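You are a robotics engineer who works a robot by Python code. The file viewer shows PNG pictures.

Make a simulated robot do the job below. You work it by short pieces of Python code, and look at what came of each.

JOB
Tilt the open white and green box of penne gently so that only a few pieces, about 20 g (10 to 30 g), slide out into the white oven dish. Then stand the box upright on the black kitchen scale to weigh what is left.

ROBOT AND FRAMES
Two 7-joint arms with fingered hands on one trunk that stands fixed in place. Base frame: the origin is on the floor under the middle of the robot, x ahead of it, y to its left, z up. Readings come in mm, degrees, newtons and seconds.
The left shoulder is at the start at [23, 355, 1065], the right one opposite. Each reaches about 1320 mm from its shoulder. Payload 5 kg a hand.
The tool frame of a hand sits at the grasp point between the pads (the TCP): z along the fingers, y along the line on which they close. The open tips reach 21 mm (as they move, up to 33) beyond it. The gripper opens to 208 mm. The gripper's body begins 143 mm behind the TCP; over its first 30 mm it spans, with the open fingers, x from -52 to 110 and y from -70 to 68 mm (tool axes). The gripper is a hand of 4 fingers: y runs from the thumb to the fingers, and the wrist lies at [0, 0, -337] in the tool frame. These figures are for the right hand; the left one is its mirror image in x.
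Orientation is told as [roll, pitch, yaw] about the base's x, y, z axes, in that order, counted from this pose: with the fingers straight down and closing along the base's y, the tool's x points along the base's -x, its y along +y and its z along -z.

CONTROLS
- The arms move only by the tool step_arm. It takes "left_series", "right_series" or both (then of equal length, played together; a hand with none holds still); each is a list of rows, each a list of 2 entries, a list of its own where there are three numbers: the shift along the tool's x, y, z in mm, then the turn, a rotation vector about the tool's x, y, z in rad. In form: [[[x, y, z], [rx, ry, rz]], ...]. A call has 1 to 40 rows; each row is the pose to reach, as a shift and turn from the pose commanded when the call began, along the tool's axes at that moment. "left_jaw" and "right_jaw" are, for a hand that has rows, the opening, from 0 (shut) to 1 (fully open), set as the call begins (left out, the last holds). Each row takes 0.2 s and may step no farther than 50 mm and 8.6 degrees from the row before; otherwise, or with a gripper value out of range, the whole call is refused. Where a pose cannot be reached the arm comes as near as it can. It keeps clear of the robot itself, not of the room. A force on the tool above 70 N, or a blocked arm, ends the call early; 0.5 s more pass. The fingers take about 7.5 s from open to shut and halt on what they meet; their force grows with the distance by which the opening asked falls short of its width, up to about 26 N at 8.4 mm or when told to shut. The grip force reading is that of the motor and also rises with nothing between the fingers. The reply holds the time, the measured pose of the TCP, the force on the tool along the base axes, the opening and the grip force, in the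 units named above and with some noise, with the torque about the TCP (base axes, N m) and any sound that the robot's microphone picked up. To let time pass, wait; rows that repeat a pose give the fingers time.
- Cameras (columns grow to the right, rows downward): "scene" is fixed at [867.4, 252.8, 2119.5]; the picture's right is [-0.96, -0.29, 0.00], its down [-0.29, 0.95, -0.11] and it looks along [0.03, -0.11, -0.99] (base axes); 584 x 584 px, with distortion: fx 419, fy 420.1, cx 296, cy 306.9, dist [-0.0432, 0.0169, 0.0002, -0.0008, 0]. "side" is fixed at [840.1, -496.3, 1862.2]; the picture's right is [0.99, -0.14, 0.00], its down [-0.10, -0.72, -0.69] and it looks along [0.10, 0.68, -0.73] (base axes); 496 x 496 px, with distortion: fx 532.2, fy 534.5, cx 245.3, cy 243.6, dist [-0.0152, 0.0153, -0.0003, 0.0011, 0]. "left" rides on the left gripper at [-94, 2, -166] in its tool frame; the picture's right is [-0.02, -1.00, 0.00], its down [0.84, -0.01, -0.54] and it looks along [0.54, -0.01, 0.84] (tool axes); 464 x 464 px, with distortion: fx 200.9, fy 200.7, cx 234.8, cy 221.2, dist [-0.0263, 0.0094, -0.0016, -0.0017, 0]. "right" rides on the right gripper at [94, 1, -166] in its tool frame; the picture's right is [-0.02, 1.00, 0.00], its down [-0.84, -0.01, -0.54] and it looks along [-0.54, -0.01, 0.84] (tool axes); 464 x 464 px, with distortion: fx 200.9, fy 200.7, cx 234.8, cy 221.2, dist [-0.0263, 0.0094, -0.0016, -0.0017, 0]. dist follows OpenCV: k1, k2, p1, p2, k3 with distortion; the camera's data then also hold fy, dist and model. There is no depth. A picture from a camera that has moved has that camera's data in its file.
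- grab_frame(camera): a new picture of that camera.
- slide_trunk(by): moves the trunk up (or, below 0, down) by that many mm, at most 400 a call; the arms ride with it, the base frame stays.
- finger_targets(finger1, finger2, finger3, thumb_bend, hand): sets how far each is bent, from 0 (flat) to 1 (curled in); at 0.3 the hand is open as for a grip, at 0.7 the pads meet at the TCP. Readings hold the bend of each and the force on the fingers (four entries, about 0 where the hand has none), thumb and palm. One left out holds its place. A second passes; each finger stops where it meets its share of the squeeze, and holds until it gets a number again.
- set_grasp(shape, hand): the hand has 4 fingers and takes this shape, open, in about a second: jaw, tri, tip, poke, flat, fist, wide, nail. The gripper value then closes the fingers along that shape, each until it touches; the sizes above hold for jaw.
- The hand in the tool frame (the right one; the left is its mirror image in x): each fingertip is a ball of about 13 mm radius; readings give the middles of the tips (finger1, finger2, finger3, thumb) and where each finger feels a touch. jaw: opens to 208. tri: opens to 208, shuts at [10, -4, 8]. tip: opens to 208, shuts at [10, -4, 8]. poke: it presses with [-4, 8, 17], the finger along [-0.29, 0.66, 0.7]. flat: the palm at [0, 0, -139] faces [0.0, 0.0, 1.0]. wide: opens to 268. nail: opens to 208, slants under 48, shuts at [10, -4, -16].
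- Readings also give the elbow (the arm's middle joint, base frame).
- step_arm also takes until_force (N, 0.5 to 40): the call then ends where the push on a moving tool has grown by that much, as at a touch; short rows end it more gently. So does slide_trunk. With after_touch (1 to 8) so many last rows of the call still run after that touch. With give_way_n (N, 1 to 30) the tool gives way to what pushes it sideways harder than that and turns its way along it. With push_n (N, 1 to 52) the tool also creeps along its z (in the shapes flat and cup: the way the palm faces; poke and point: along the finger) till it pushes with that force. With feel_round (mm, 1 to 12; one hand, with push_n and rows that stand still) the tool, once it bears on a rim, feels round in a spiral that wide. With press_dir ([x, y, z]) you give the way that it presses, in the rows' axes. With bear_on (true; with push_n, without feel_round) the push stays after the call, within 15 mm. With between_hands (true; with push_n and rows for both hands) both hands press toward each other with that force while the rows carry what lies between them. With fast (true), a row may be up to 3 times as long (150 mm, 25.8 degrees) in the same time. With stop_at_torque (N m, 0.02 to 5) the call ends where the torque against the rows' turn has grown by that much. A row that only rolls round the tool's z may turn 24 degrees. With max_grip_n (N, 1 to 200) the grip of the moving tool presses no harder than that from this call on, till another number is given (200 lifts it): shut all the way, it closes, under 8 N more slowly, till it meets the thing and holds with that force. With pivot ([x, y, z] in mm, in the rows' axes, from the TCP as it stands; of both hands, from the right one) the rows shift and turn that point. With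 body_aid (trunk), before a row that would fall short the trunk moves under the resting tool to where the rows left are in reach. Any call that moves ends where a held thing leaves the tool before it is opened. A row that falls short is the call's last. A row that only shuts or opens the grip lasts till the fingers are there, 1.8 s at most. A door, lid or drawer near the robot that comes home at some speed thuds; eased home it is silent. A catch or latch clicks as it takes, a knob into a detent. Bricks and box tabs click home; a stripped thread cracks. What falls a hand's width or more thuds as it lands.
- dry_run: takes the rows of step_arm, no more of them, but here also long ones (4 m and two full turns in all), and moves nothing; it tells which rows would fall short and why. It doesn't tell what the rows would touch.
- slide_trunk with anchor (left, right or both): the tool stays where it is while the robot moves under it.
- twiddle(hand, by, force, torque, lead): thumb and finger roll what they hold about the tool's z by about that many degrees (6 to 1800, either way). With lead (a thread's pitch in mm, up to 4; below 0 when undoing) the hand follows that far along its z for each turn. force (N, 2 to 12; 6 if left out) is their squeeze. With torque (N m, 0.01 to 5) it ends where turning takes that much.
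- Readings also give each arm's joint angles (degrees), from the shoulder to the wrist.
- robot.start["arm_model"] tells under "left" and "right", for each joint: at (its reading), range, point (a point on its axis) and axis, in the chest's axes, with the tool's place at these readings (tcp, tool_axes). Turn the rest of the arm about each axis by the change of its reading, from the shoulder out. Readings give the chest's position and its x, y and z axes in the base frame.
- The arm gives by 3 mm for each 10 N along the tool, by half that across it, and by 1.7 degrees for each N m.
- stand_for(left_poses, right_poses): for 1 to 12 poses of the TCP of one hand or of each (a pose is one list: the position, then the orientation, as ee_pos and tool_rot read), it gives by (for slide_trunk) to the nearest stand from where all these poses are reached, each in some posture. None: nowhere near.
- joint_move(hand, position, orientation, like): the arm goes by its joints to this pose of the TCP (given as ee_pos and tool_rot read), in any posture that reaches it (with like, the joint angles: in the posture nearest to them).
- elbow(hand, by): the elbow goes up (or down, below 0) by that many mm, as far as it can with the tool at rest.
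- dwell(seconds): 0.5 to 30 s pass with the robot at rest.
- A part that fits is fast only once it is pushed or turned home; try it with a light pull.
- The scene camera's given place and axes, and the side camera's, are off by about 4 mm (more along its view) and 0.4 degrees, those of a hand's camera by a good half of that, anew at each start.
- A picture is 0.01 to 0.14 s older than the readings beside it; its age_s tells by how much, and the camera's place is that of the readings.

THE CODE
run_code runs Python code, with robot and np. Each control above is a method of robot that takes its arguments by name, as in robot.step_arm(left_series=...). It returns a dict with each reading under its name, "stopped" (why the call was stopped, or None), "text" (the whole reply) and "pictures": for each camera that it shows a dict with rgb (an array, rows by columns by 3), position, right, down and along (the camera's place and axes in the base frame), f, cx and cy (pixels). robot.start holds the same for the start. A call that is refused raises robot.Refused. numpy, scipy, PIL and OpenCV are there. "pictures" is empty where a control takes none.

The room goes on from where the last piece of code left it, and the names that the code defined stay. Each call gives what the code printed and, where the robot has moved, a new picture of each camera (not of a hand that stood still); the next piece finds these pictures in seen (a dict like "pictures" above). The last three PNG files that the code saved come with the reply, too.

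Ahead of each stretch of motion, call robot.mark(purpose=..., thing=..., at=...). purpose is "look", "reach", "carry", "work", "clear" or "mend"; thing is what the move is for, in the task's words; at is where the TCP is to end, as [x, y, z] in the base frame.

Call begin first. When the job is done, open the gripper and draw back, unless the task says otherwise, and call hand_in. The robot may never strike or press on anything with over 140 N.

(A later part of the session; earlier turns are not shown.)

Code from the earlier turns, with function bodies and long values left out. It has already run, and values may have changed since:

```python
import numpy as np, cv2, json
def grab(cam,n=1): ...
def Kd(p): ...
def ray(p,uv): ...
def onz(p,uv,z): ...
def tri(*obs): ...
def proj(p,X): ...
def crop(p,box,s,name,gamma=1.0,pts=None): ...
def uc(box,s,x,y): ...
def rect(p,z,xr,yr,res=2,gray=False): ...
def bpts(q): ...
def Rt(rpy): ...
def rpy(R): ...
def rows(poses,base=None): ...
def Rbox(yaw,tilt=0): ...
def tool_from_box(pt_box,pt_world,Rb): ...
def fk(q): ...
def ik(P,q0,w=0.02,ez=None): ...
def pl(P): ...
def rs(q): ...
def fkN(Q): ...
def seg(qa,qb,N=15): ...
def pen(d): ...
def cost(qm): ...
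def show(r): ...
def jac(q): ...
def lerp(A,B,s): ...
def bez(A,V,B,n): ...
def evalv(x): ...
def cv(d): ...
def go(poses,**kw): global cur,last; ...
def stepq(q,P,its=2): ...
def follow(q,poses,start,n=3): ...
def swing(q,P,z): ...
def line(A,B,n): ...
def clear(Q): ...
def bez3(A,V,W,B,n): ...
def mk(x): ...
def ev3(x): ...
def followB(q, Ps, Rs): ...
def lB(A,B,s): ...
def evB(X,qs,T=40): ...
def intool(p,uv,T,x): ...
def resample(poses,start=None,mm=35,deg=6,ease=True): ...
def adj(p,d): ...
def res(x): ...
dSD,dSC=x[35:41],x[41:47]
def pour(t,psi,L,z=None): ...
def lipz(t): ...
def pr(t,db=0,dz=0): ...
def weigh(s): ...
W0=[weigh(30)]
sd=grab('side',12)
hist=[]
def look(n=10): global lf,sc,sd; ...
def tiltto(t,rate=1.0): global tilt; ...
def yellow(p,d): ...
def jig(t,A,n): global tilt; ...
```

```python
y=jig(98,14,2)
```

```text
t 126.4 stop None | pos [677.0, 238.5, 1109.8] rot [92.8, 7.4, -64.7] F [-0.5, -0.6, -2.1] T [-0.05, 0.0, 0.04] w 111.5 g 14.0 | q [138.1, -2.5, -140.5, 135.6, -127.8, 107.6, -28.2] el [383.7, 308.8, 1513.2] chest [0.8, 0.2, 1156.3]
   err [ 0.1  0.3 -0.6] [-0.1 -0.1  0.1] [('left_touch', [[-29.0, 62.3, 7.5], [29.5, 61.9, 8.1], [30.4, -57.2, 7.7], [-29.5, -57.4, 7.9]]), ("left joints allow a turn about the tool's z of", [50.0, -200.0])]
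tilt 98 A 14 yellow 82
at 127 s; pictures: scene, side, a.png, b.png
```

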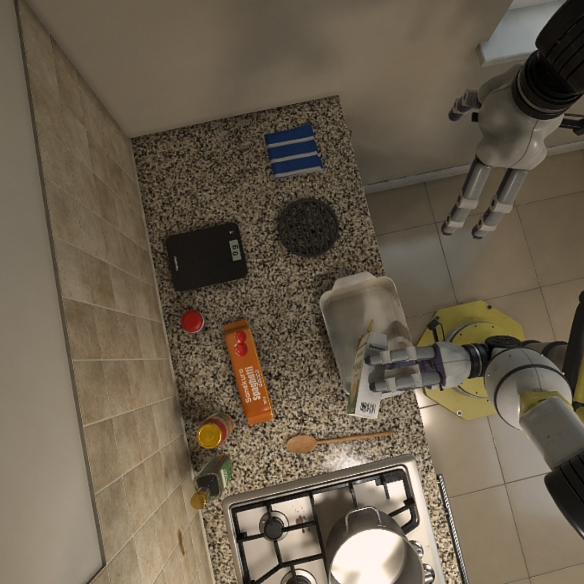

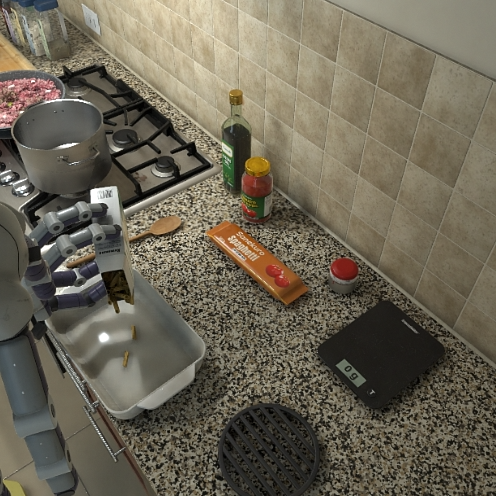

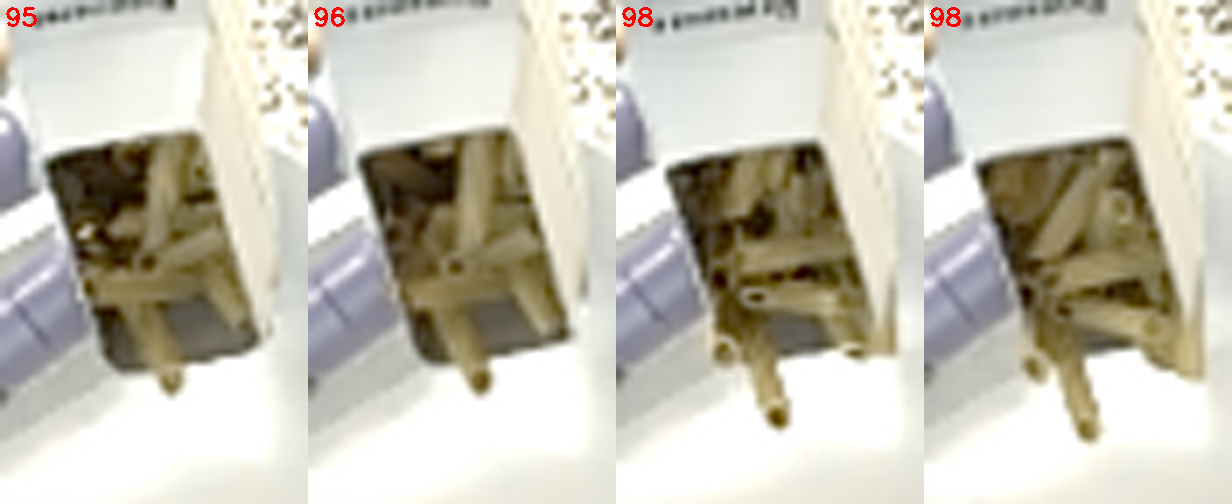

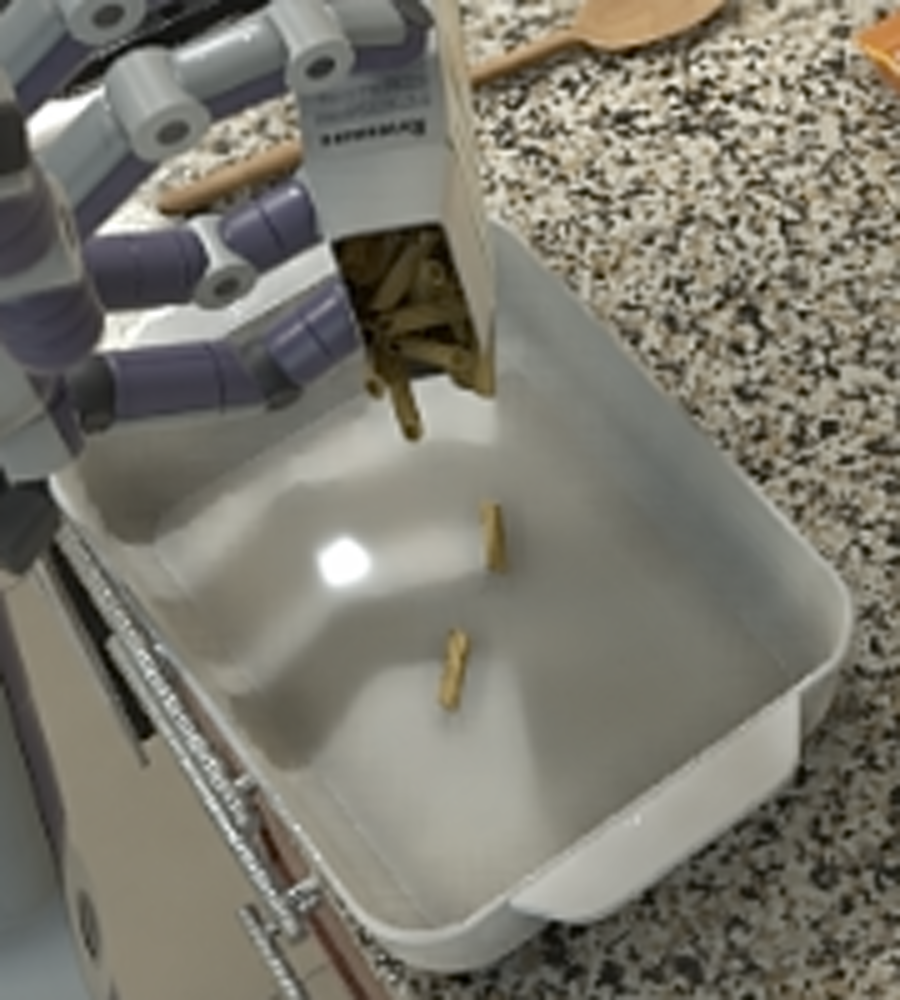

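```python
y=jig(98,14,2)
```

```text
t 128.3 stop None | pos [675.5, 238.7, 1112.1] rot [93.0, 7.4, -64.7] F [0.5, 0.1, -1.0] T [-0.02, 0.0, 0.06] w 111.5 g 14.1 | q [138.3, -2.5, -140.3, 135.7, -127.7, 107.6, -28.3] el [380.3, 308.6, 1515.4] chest [-0.0, 1.3, 1156.5]
   err [-1.4  0.5  1.7] [ 0.  -0.3  0.1] [('left_touch', [[-30.3, 61.9, 7.3], [28.0, 61.4, 8.1], [28.7, -57.8, 7.6], [-29.0, -57.1, 8.1]]), ("left joints allow a turn about the tool's z of", [50.0, -200.0])]
tilt 98 A 14 yellow 99
at 129 s; pictures: scene, side, a.png, b.png
```

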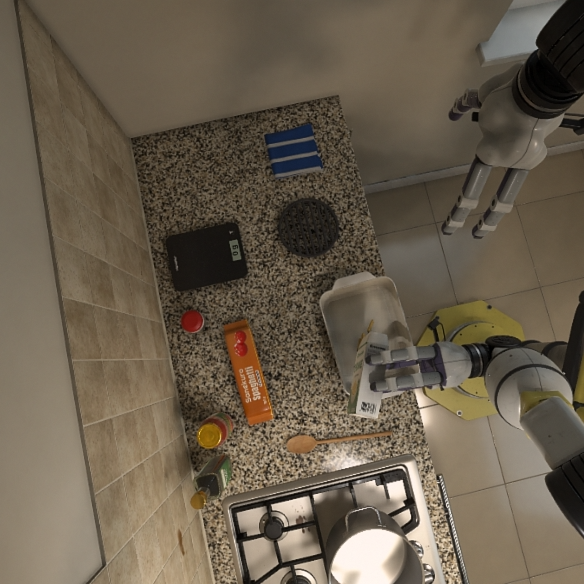

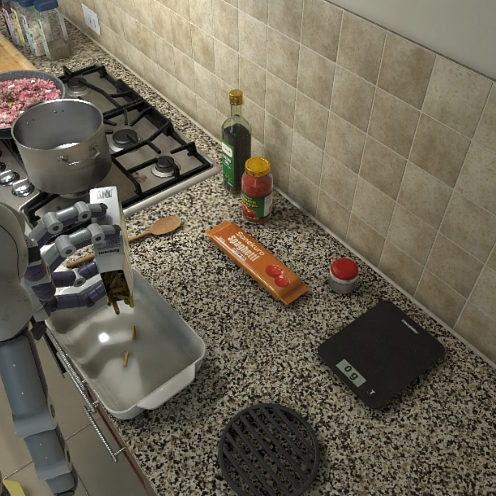

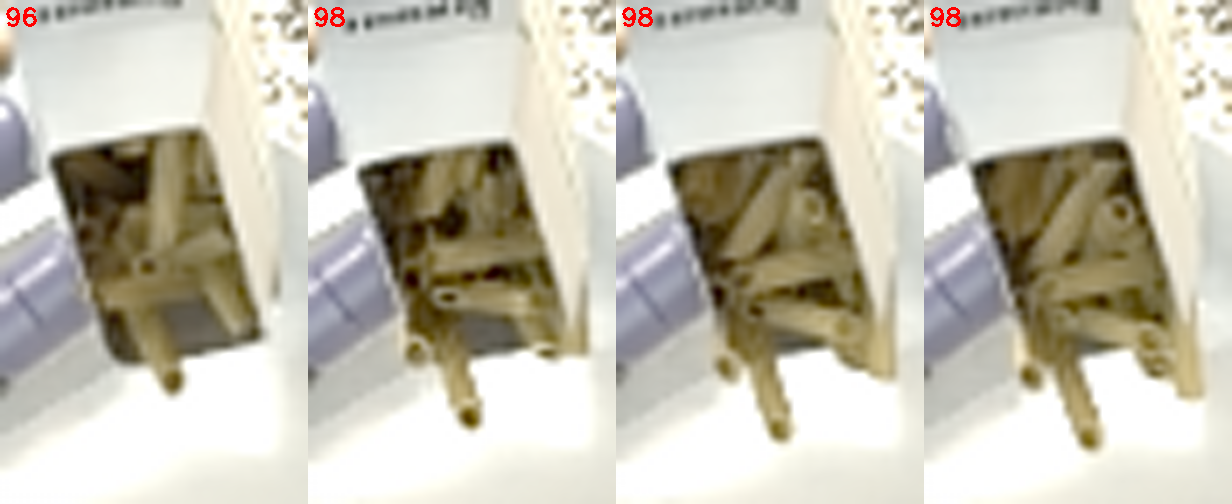

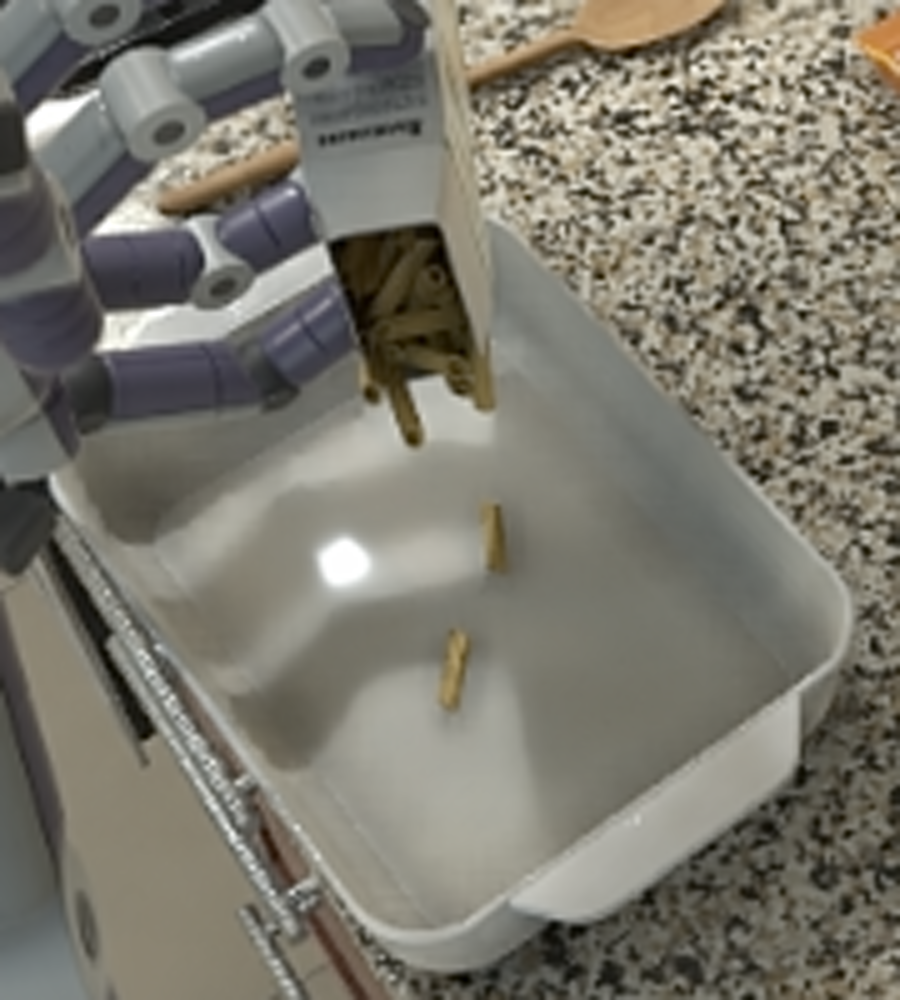

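```python
for i in range(3):
    y=jig(98,16,2)
    if y>150: break
```

```text
t 130.3 stop None | pos [678.3, 238.9, 1111.1] rot [92.9, 7.6, -64.5] F [0.5, 0.4, -2.9] T [-0.05, 0.05, 0.07] w 111.5 g 14.2 | q [138.2, -2.6, -140.4, 135.6, -127.6, 107.6, -28.2] el [381.7, 308.9, 1517.7] chest [0.1, 1.3, 1156.5]
   err [1.4 0.7 0.7] [ 0.1 -0.1  0.3] [('left_touch', [[-28.4, 62.2, 7.7], [29.1, 61.8, 8.0], [30.5, -57.2, 7.8], [-28.9, -56.6, 7.6]]), ("left joints allow a turn about the tool's z of", [50.0, -200.0])]
tilt 98 A 16 yellow 84
t 132.9 stop None | pos [677.4, 236.7, 1112.9] rot [93.0, 7.6, -64.7] F [-1.0, 0.4, -1.6] T [0.0, -0.01, 0.0] w 111.5 g 14.1 | q [138.4, -2.6, -140.3, 135.5, -127.6, 107.4, -28.4] el [379.9, 307.6, 1513.5] chest [0.1, 1.1, 1156.5]
   err [ 0.5 -1.5  2.5] [ 0.2 -0.2  0.1] [('left_touch', [[-29.6, 61.4, 7.5], [29.0, 62.0, 7.6], [29.6, -57.7, 7.4], [-29.4, -57.2, 7.9]]), ("left joints allow a turn about the tool's z of", [50.0, -200.0])]
tilt 98 A 16 yellow 110
t 134.6 stop None | pos [676.3, 239.3, 1110.4] rot [93.0, 7.5, -64.7] F [0.6, 0.1, -2.0] T [-0.05, 0.05, -0.12] w 111.5 g 13.8 | q [138.2, -2.7, -140.4, 135.5, -127.7, 107.4, -28.3] el [378.2, 307.8, 1515.3] chest [-0.8, -0.0, 1156.5]
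   err [-0.6  1.1 -0. ] [ 0.1 -0.2  0.1] [('left_touch', [[-30.0, 61.8, 8.0], [28.3, 61.6, 7.5], [29.1, -57.6, 7.4], [-28.6, -57.0, 7.9]]), ("left joints allow a turn about the tool's z of", [50.0, -200.0])]
tilt 98 A 16 yellow 154
at 135 s; pictures: scene, side, a.png, b.png
```

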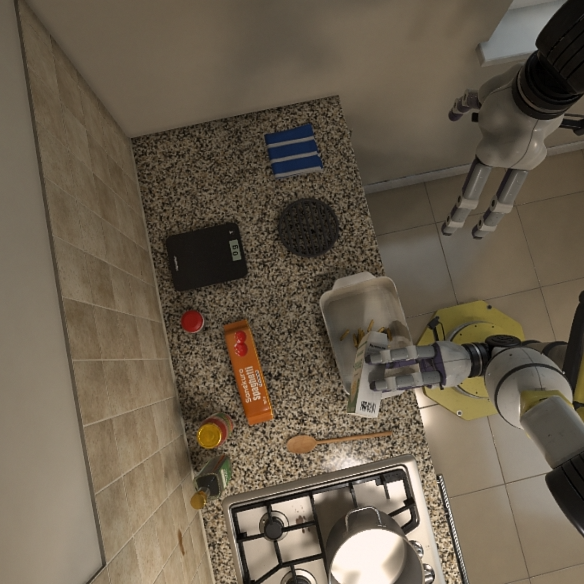

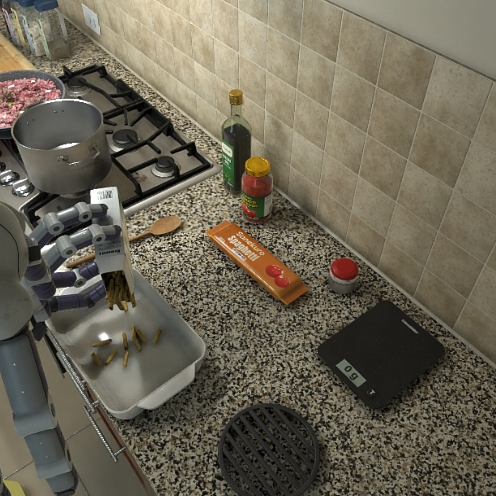

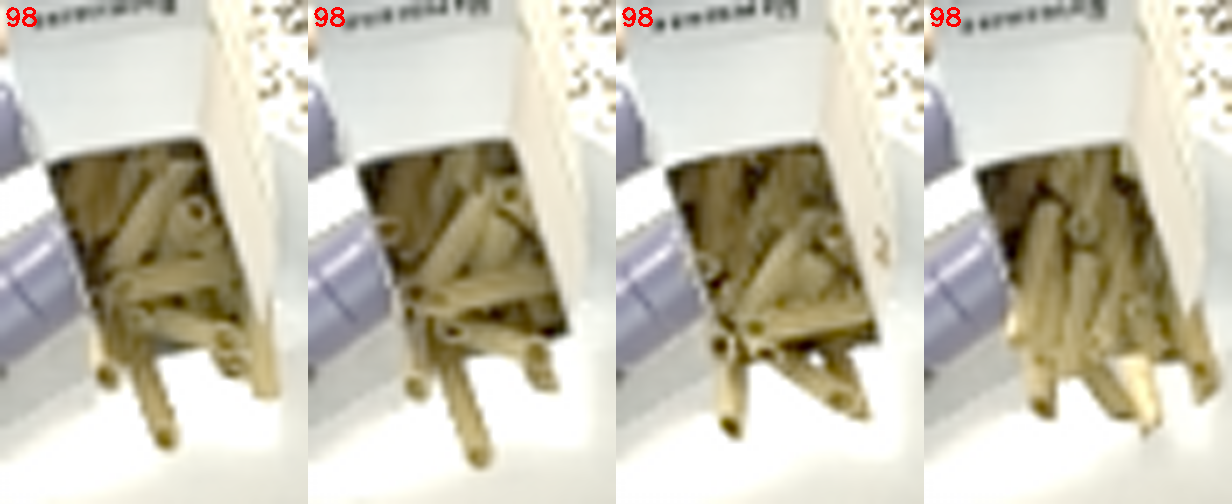

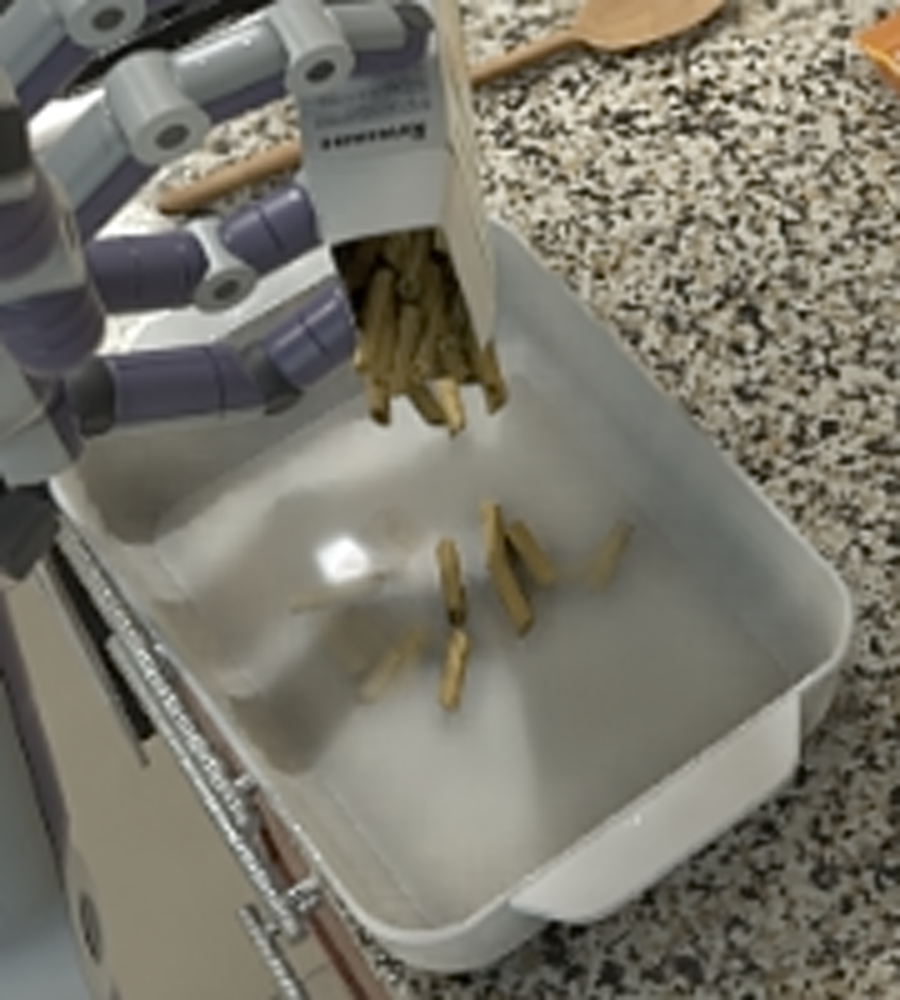

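```python
r=tiltto(92,1.0)
W1=[weigh(30),weigh(30)]; print(W0,W1,(np.mean(W1)-np.mean(W0))/9.81e-3); look()
```

```text
t 137.0 stop None | pos [676.5, 243.4, 1105.0] rot [90.5, 1.7, -64.9] F [0.0, 0.5, -2.4] T [-0.05, 0.07, 0.01] w 111.5 g 14.1 | q [137.7, 0.0, -139.1, 136.0, -127.9, 106.8, -24.5] el [384.8, 329.7, 1514.2] chest [-0.7, -0.5, 1156.5]
   err [ 0.1 -1.   0.7] [-0.2  0.1  0.1] [('left_touch', [[-28.7, 62.1, 7.4], [28.0, 62.6, 7.8], [30.3, -56.9, 7.3], [-28.7, -56.9, 8.2]]), ("left joints allow a turn about the tool's z of", [60.0, -200.0])]
t 167.0 dwell 30 [-0.01, -0.02, -1.98] right [-0.01, 0.02, 0.01] [0.0, 0.01, -0.02]
t 197.0 dwell 30 [-0.03, -0.02, -2.01] right [0.03, 0.01, -0.03] [-0.04, 0.04, 0.0]
[-2.1, -2.14] [-1.98, -2.01] 12.742099898063225
at 197 s; pictures: scene, left, side, a.png, b.png
```

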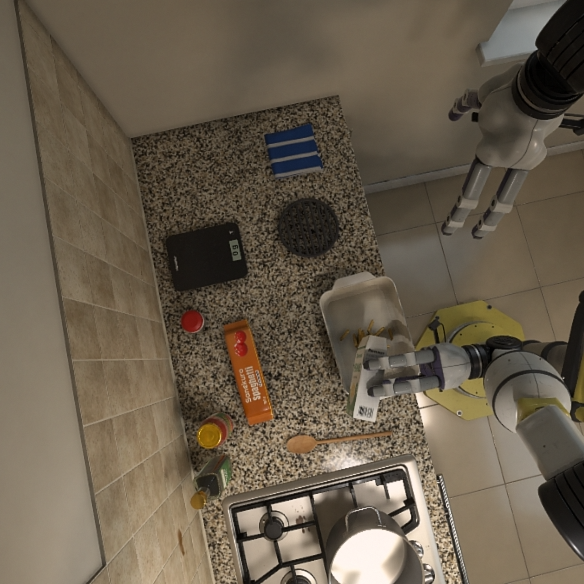

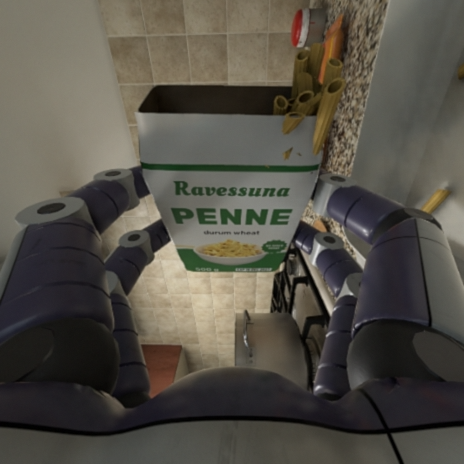

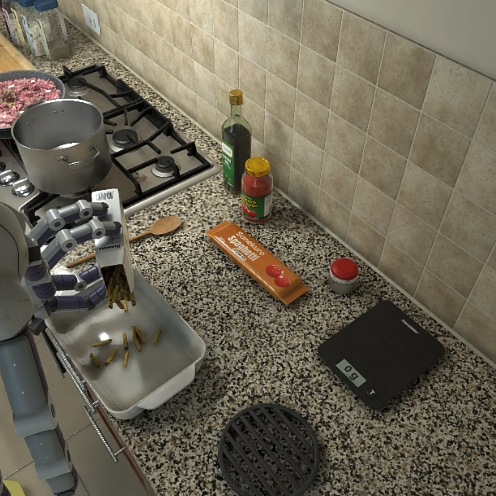

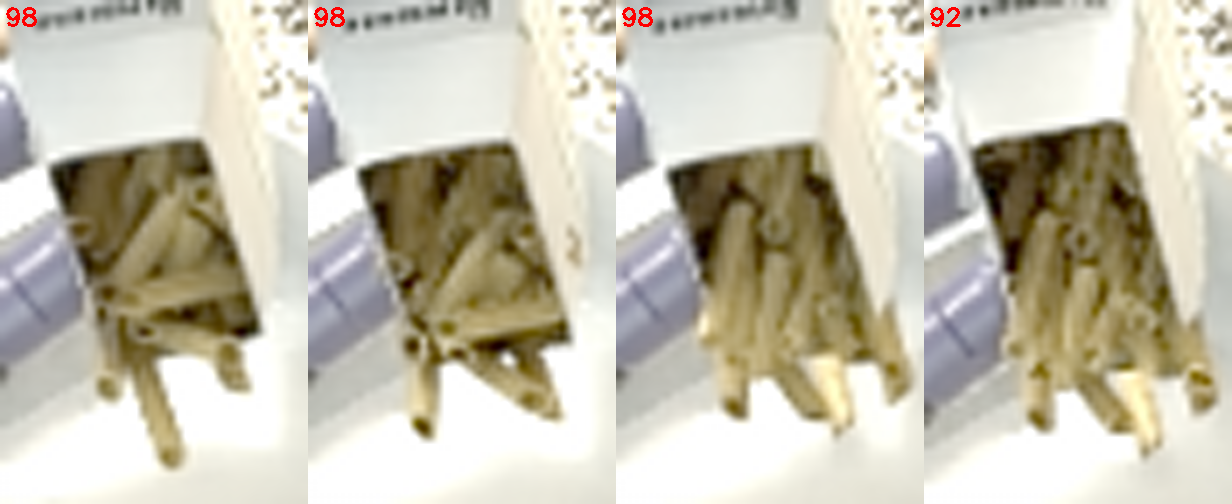

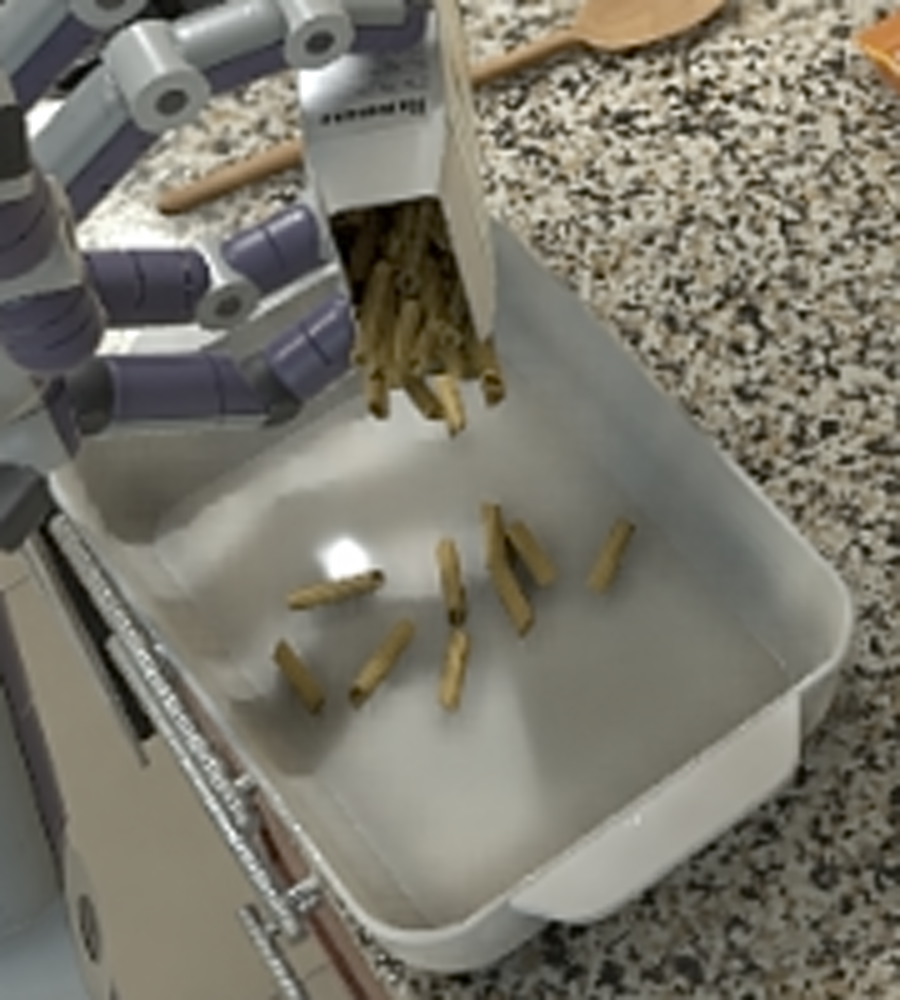

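```python
y=jig(96,15,1); look()
```

```text
t 198.1 stop None | pos [678.6, 239.5, 1109.6] rot [91.9, 5.8, -65.0] F [-0.5, 0.6, -1.7] T [-0.04, 0.02, -0.06] w 111.5 g 12.9 | q [138.2, -1.6, -140.0, 135.8, -128.0, 106.8, -27.2] el [382.7, 316.2, 1516.8] chest [-0.1, 0.6, 1156.3]
   err [ 1.9 -0.9  1.1] [ 0.1  0.2 -0.1] [('left_touch', [[-30.2, 62.1, 8.1], [28.9, 62.2, 8.0], [28.8, -56.9, 7.6], [-30.2, -57.5, 8.0]]), ("left joints allow a turn about the tool's z of", [50.0, -200.0])]
tilt 96 A 15 yellow 216
at 198 s; pictures: scene, left, side, a.png, b.png
```

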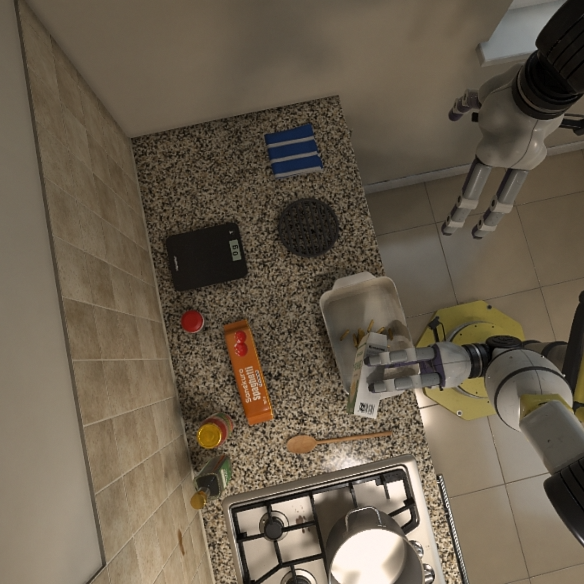

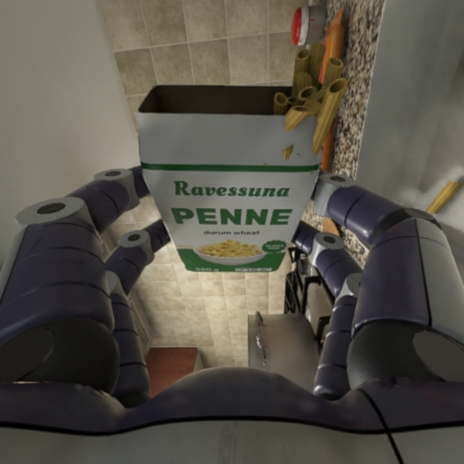

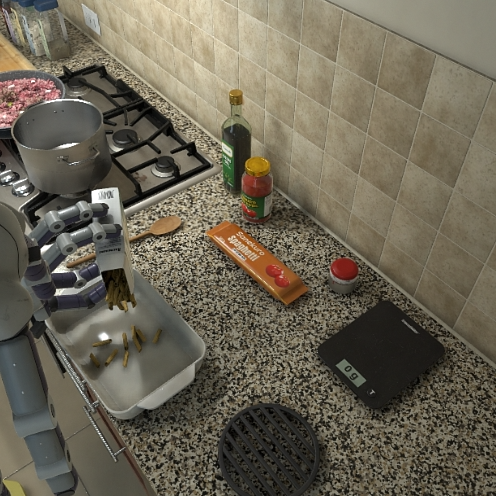

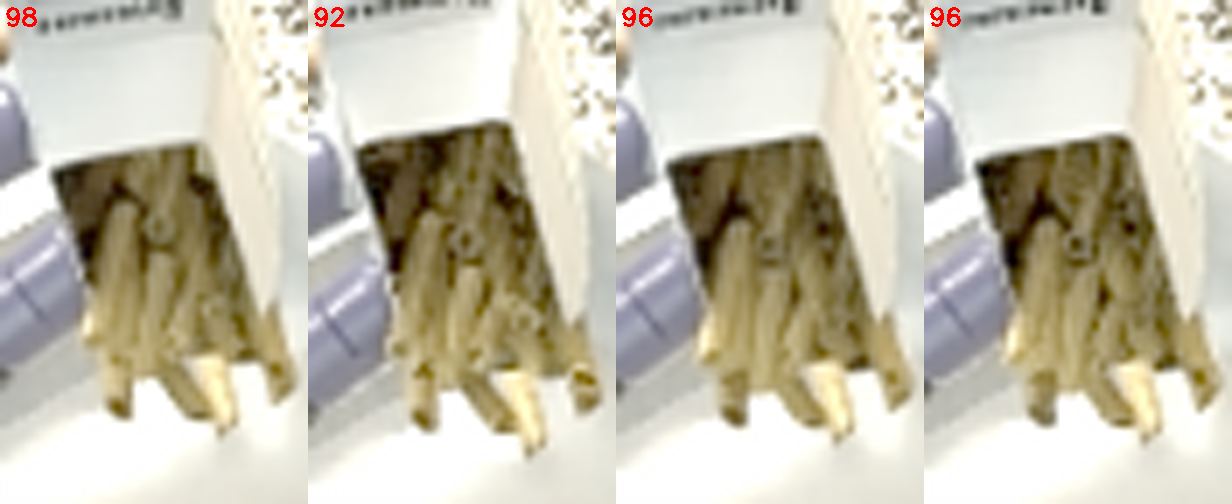

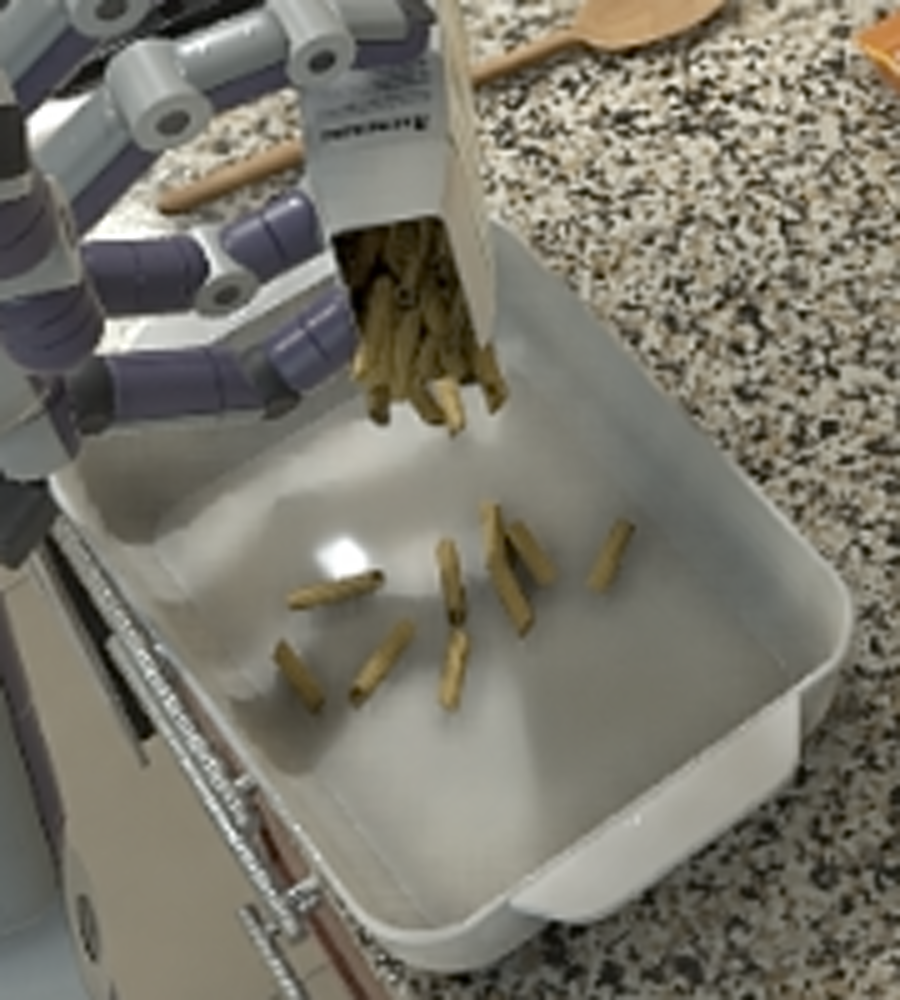

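```python
for i in range(3):
    y=jig(97,16,1); look(); hist.pop(-2); y=yellow(sd,dSD); print(y)
    if y>245: break
```

```text
t 199.6 stop None | pos [677.1, 238.7, 1109.3] rot [92.5, 6.5, -64.7] F [-0.3, 0.5, -1.4] T [0.02, -0.01, -0.06] w 111.5 g 13.5 | q [138.3, -2.2, -140.1, 135.5, -127.7, 107.1, -27.8] el [380.9, 313.6, 1513.8] chest [-0.1, 0.6, 1156.3]
   err [ 0.3 -0.6 -0.2] [-0.  -0.1  0.2] [('left_touch', [[-29.3, 62.1, 8.2], [28.9, 61.5, 8.8], [29.4, -57.0, 8.6], [-30.1, -57.2, 7.2]]), ("left joints allow a turn about the tool's z of", [50.0, -200.0])]
tilt 97 A 16 yellow 243
244
t 201.5 stop None | pos [676.9, 237.4, 1110.8] rot [92.5, 6.5, -64.7] F [0.5, 0.2, -2.0] T [-0.02, 0.01, -0.06] w 111.5 g 14.6 | q [138.2, -2.2, -140.1, 135.6, -127.7, 107.2, -27.8] el [380.9, 313.6, 1513.8] chest [-0.0, 0.4, 1156.3]
   err [ 0.1 -1.9  1.3] [-0.  -0.1  0.2] [('left_touch', [[-29.9, 62.5, 7.9], [29.3, 62.0, 8.0], [28.8, -56.6, 9.1], [-29.3, -57.6, 8.0]]), ("left joints allow a turn about the tool's z of", [50.0, -200.0])]
tilt 97 A 16 yellow 259
258
at 202 s; pictures: scene, side, a.png, b.png
```

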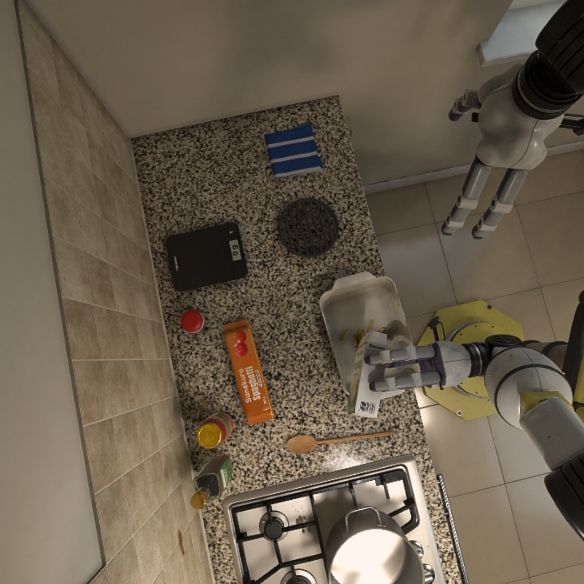

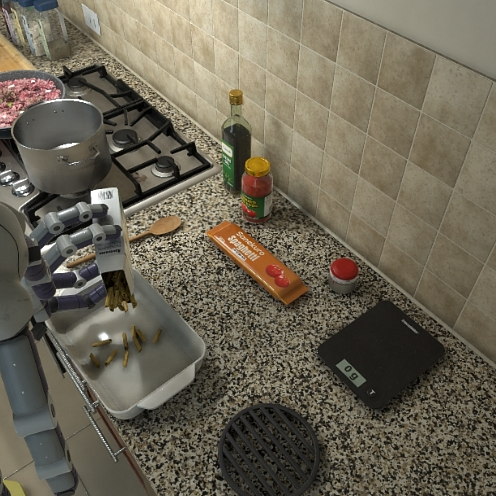

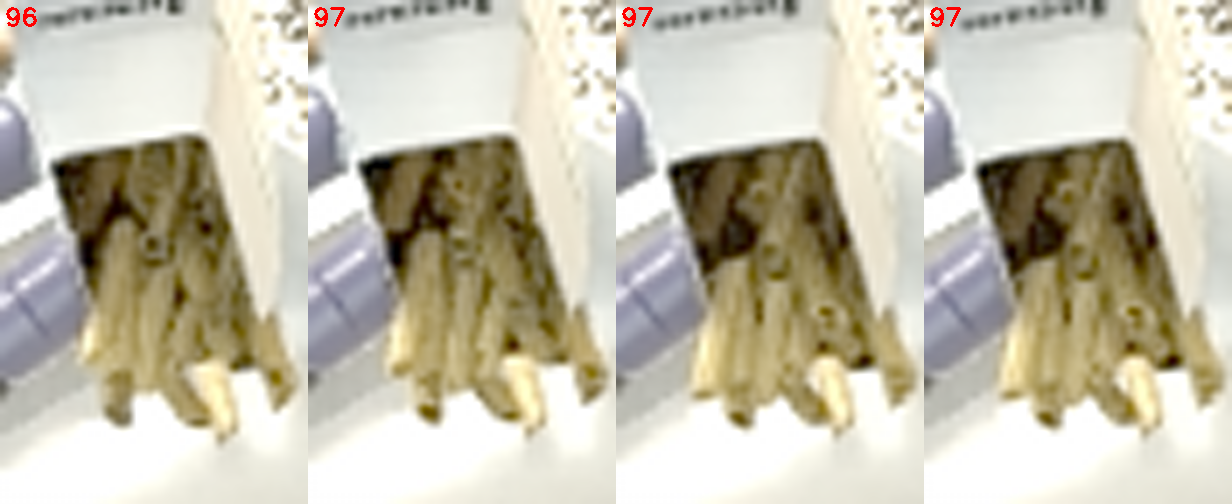

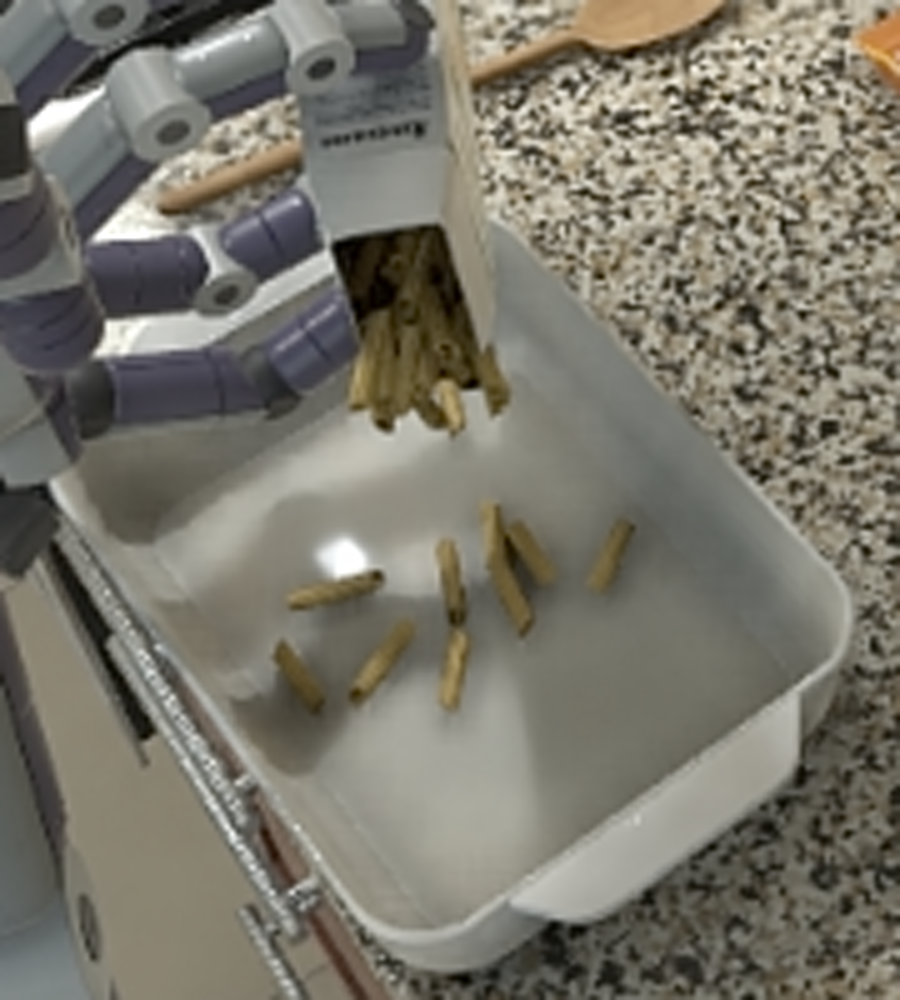

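```python
def floor_px(p):
    h=cv2.cvtColor(p['rgb'],cv2.COLOR_RGB2HSV); m=np.zeros(h.shape[:2],np.uint8); cv2.fillConvexPoly(m,np.array([[62,318],[160,318],[192,358],[125,408],[75,350]],np.int32),1)
    return int(((h[...,0]>12)&(h[...,0]<32)&(h[...,1]>95)&(m>0)).sum())
f9=floor_px(sd); print(f9)
for i in range(3):
    jig(97,16,1); look(); hist.pop(-2); n=floor_px(sd)/f9*9; print('pieces',n)
    if n>9.7: break
```

```text
614
t 203.2 stop None | pos [676.8, 239.0, 1110.3] rot [92.5, 6.5, -64.7] F [-0.2, -0.7, -1.8] T [-0.03, -0.01, -0.02] w 111.5 g 14.1 | q [138.2, -2.2, -140.2, 135.7, -127.8, 107.1, -27.7] el [380.9, 313.6, 1513.8] chest [0.1, 0.2, 1156.3]
   err [-0.  -0.3  0.8] [-0.  -0.1  0.2] [('left_touch', [[-29.8, 61.8, 8.8], [28.7, 61.6, 7.4], [30.3, -57.6, 8.5], [-29.4, -56.1, 8.7]]), ("left joints allow a turn about the tool's z of", [50.0, -200.0])]
tilt 97 A 16 yellow 298
pieces 9.732899022801304
at 203 s; pictures: scene, side, a.png, b.png
```

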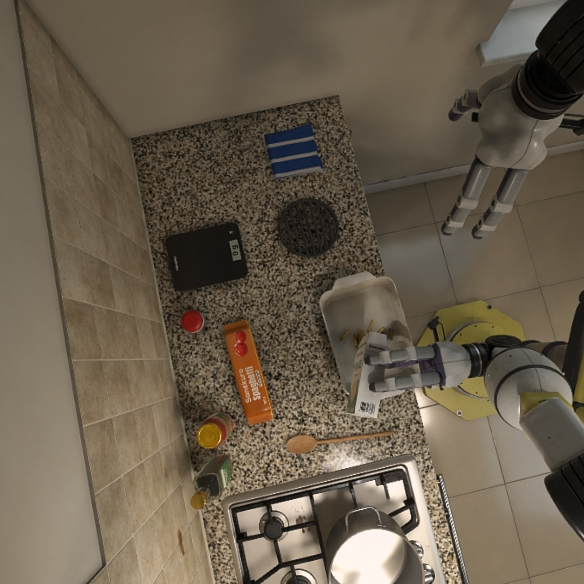

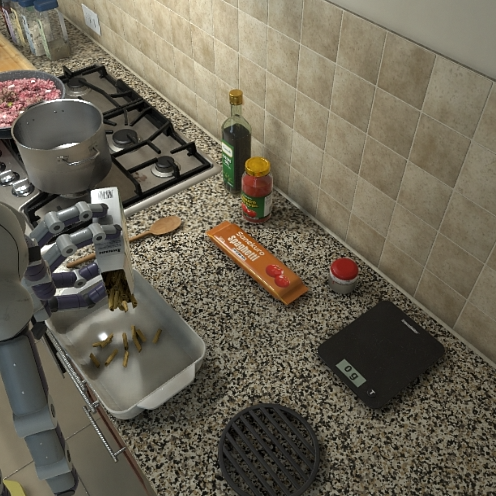

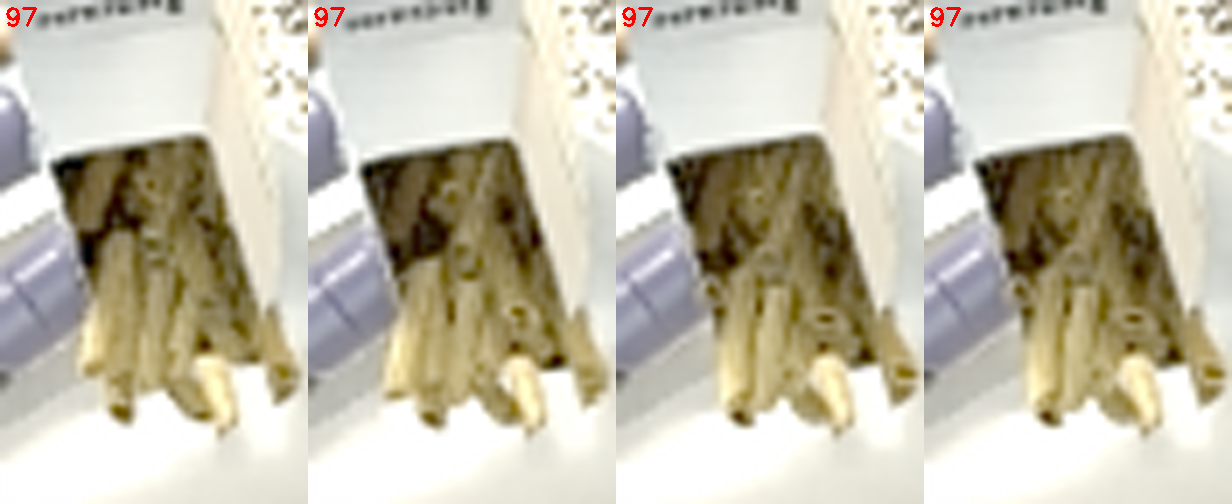

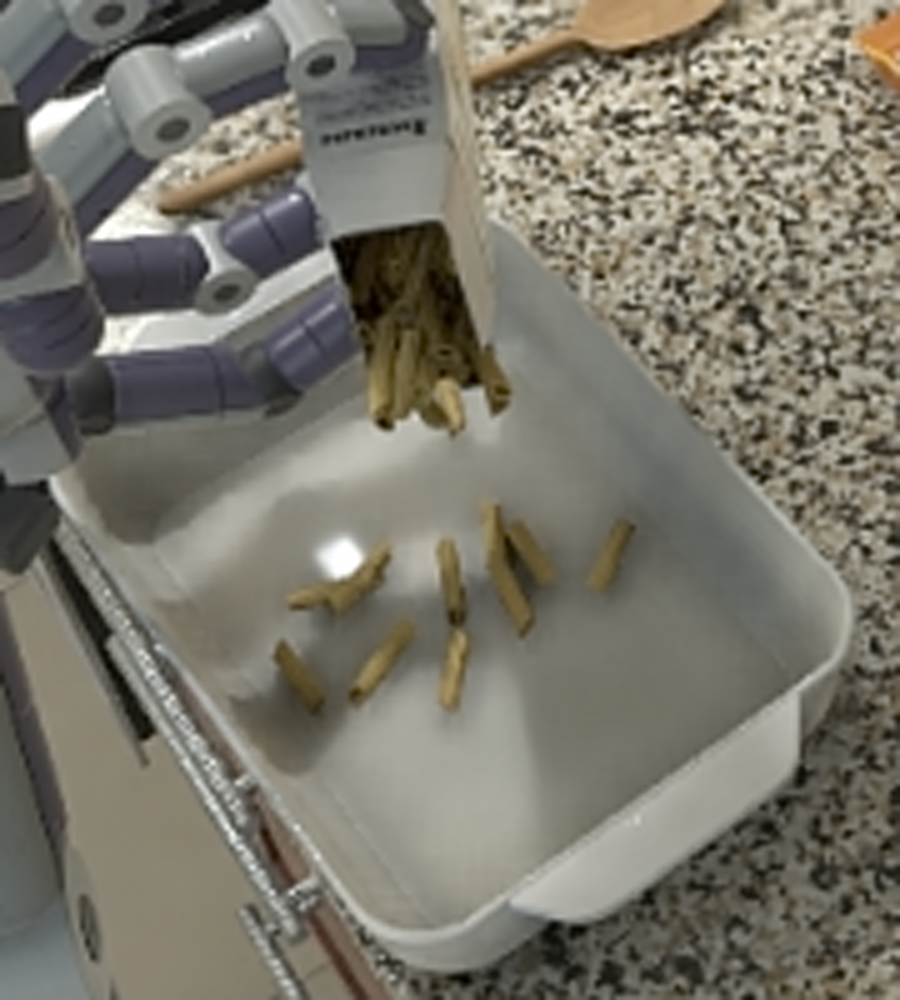

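```python
for i in range(4):
    jig(97.5,17,1); look(); hist.pop(-2); n=floor_px(sd)/f9*9; print('pieces',n)
    if n>11: break
```

```text
t 204.4 stop None | pos [676.8, 239.4, 1110.4] rot [92.5, 7.1, -64.7] F [-0.8, 0.4, -1.9] T [-0.02, 0.0, -0.07] w 111.5 g 14.0 | q [138.3, -2.4, -140.3, 135.6, -127.6, 107.1, -28.1] el [378.7, 310.5, 1515.1] chest [0.3, 0.5, 1154.9]
   err [-0.1  0.6  0.4] [0.  0.1 0.2] [('left_touch', [[-28.9, 62.3, 7.7], [29.3, 62.3, 8.2], [29.6, -57.1, 7.6], [-28.9, -57.4, 7.8]]), ("left joints allow a turn about the tool's z of", [50.0, -200.0])]
tilt 97.5 A 17 yellow 290
pieces 9.615635179153095
t 205.8 stop None | pos [676.4, 238.2, 1110.5] rot [92.5, 7.1, -64.8] F [0.1, 0.0, -2.3] T [-0.02, 0.04, -0.08] w 111.5 g 14.3 | q [138.4, -2.3, -140.3, 135.6, -127.7, 107.1, -28.1] el [382.4, 311.9, 1515.9] chest [0.2, 0.3, 1155.0]
   err [-0.5 -0.6  0.5] [0.  0.1 0.1] [('left_touch', [[-30.2, 62.4, 8.0], [28.3, 61.9, 8.4], [29.0, -56.6, 8.3], [-29.0, -57.0, 8.1]]), ("left joints allow a turn about the tool's z of", [50.0, -200.0])]
tilt 97.5 A 17 yellow 293
pieces 9.586319218241043
t 207.4 stop None | pos [674.9, 237.5, 1109.5] rot [92.5, 7.1, -64.8] F [-0.8, 0.1, -1.6] T [-0.03, 0.0, -0.11] w 111.5 g 13.7 | q [138.3, -2.4, -140.2, 135.7, -127.5, 107.2, -28.0] el [381.3, 307.1, 1515.6] chest [0.2, 0.3, 1155.0]
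   err [-2.  -1.3 -0.5] [0.  0.1 0.1] [('left_touch', [[-30.1, 61.7, 8.6], [28.8, 62.2, 8.1], [28.2, -56.8, 8.1], [-28.6, -57.6, 7.0]]), ("left joints allow a turn about the tool's z of", [50.0, -200.0])]
tilt 97.5 A 17 yellow 341
pieces 9.776872964169382
t 208.7 stop None | pos [677.4, 237.4, 1108.9] rot [92.5, 7.1, -64.7] F [-0.5, 0.2, -2.2] T [-0.03, -0.05, -0.02] w 111.5 g 14.3 | q [138.2, -2.4, -140.2, 135.6, -127.5, 107.2, -28.0] el [381.2, 308.5, 1514.4] chest [0.4, 0.0, 1154.9]
   err [ 0.5 -1.4 -1.1] [0.  0.1 0.2] [('left_touch', [[-29.2, 61.9, 7.8], [29.5, 61.9, 8.3], [28.7, -55.8, 8.7], [-29.4, -57.4, 8.1]]), ("left joints allow a turn about the tool's z of", [50.0, -200.0])]
tilt 97.5 A 17 yellow 329
pieces 22.38273615635179
at 209 s; pictures: scene, side, a.png, b.png
```

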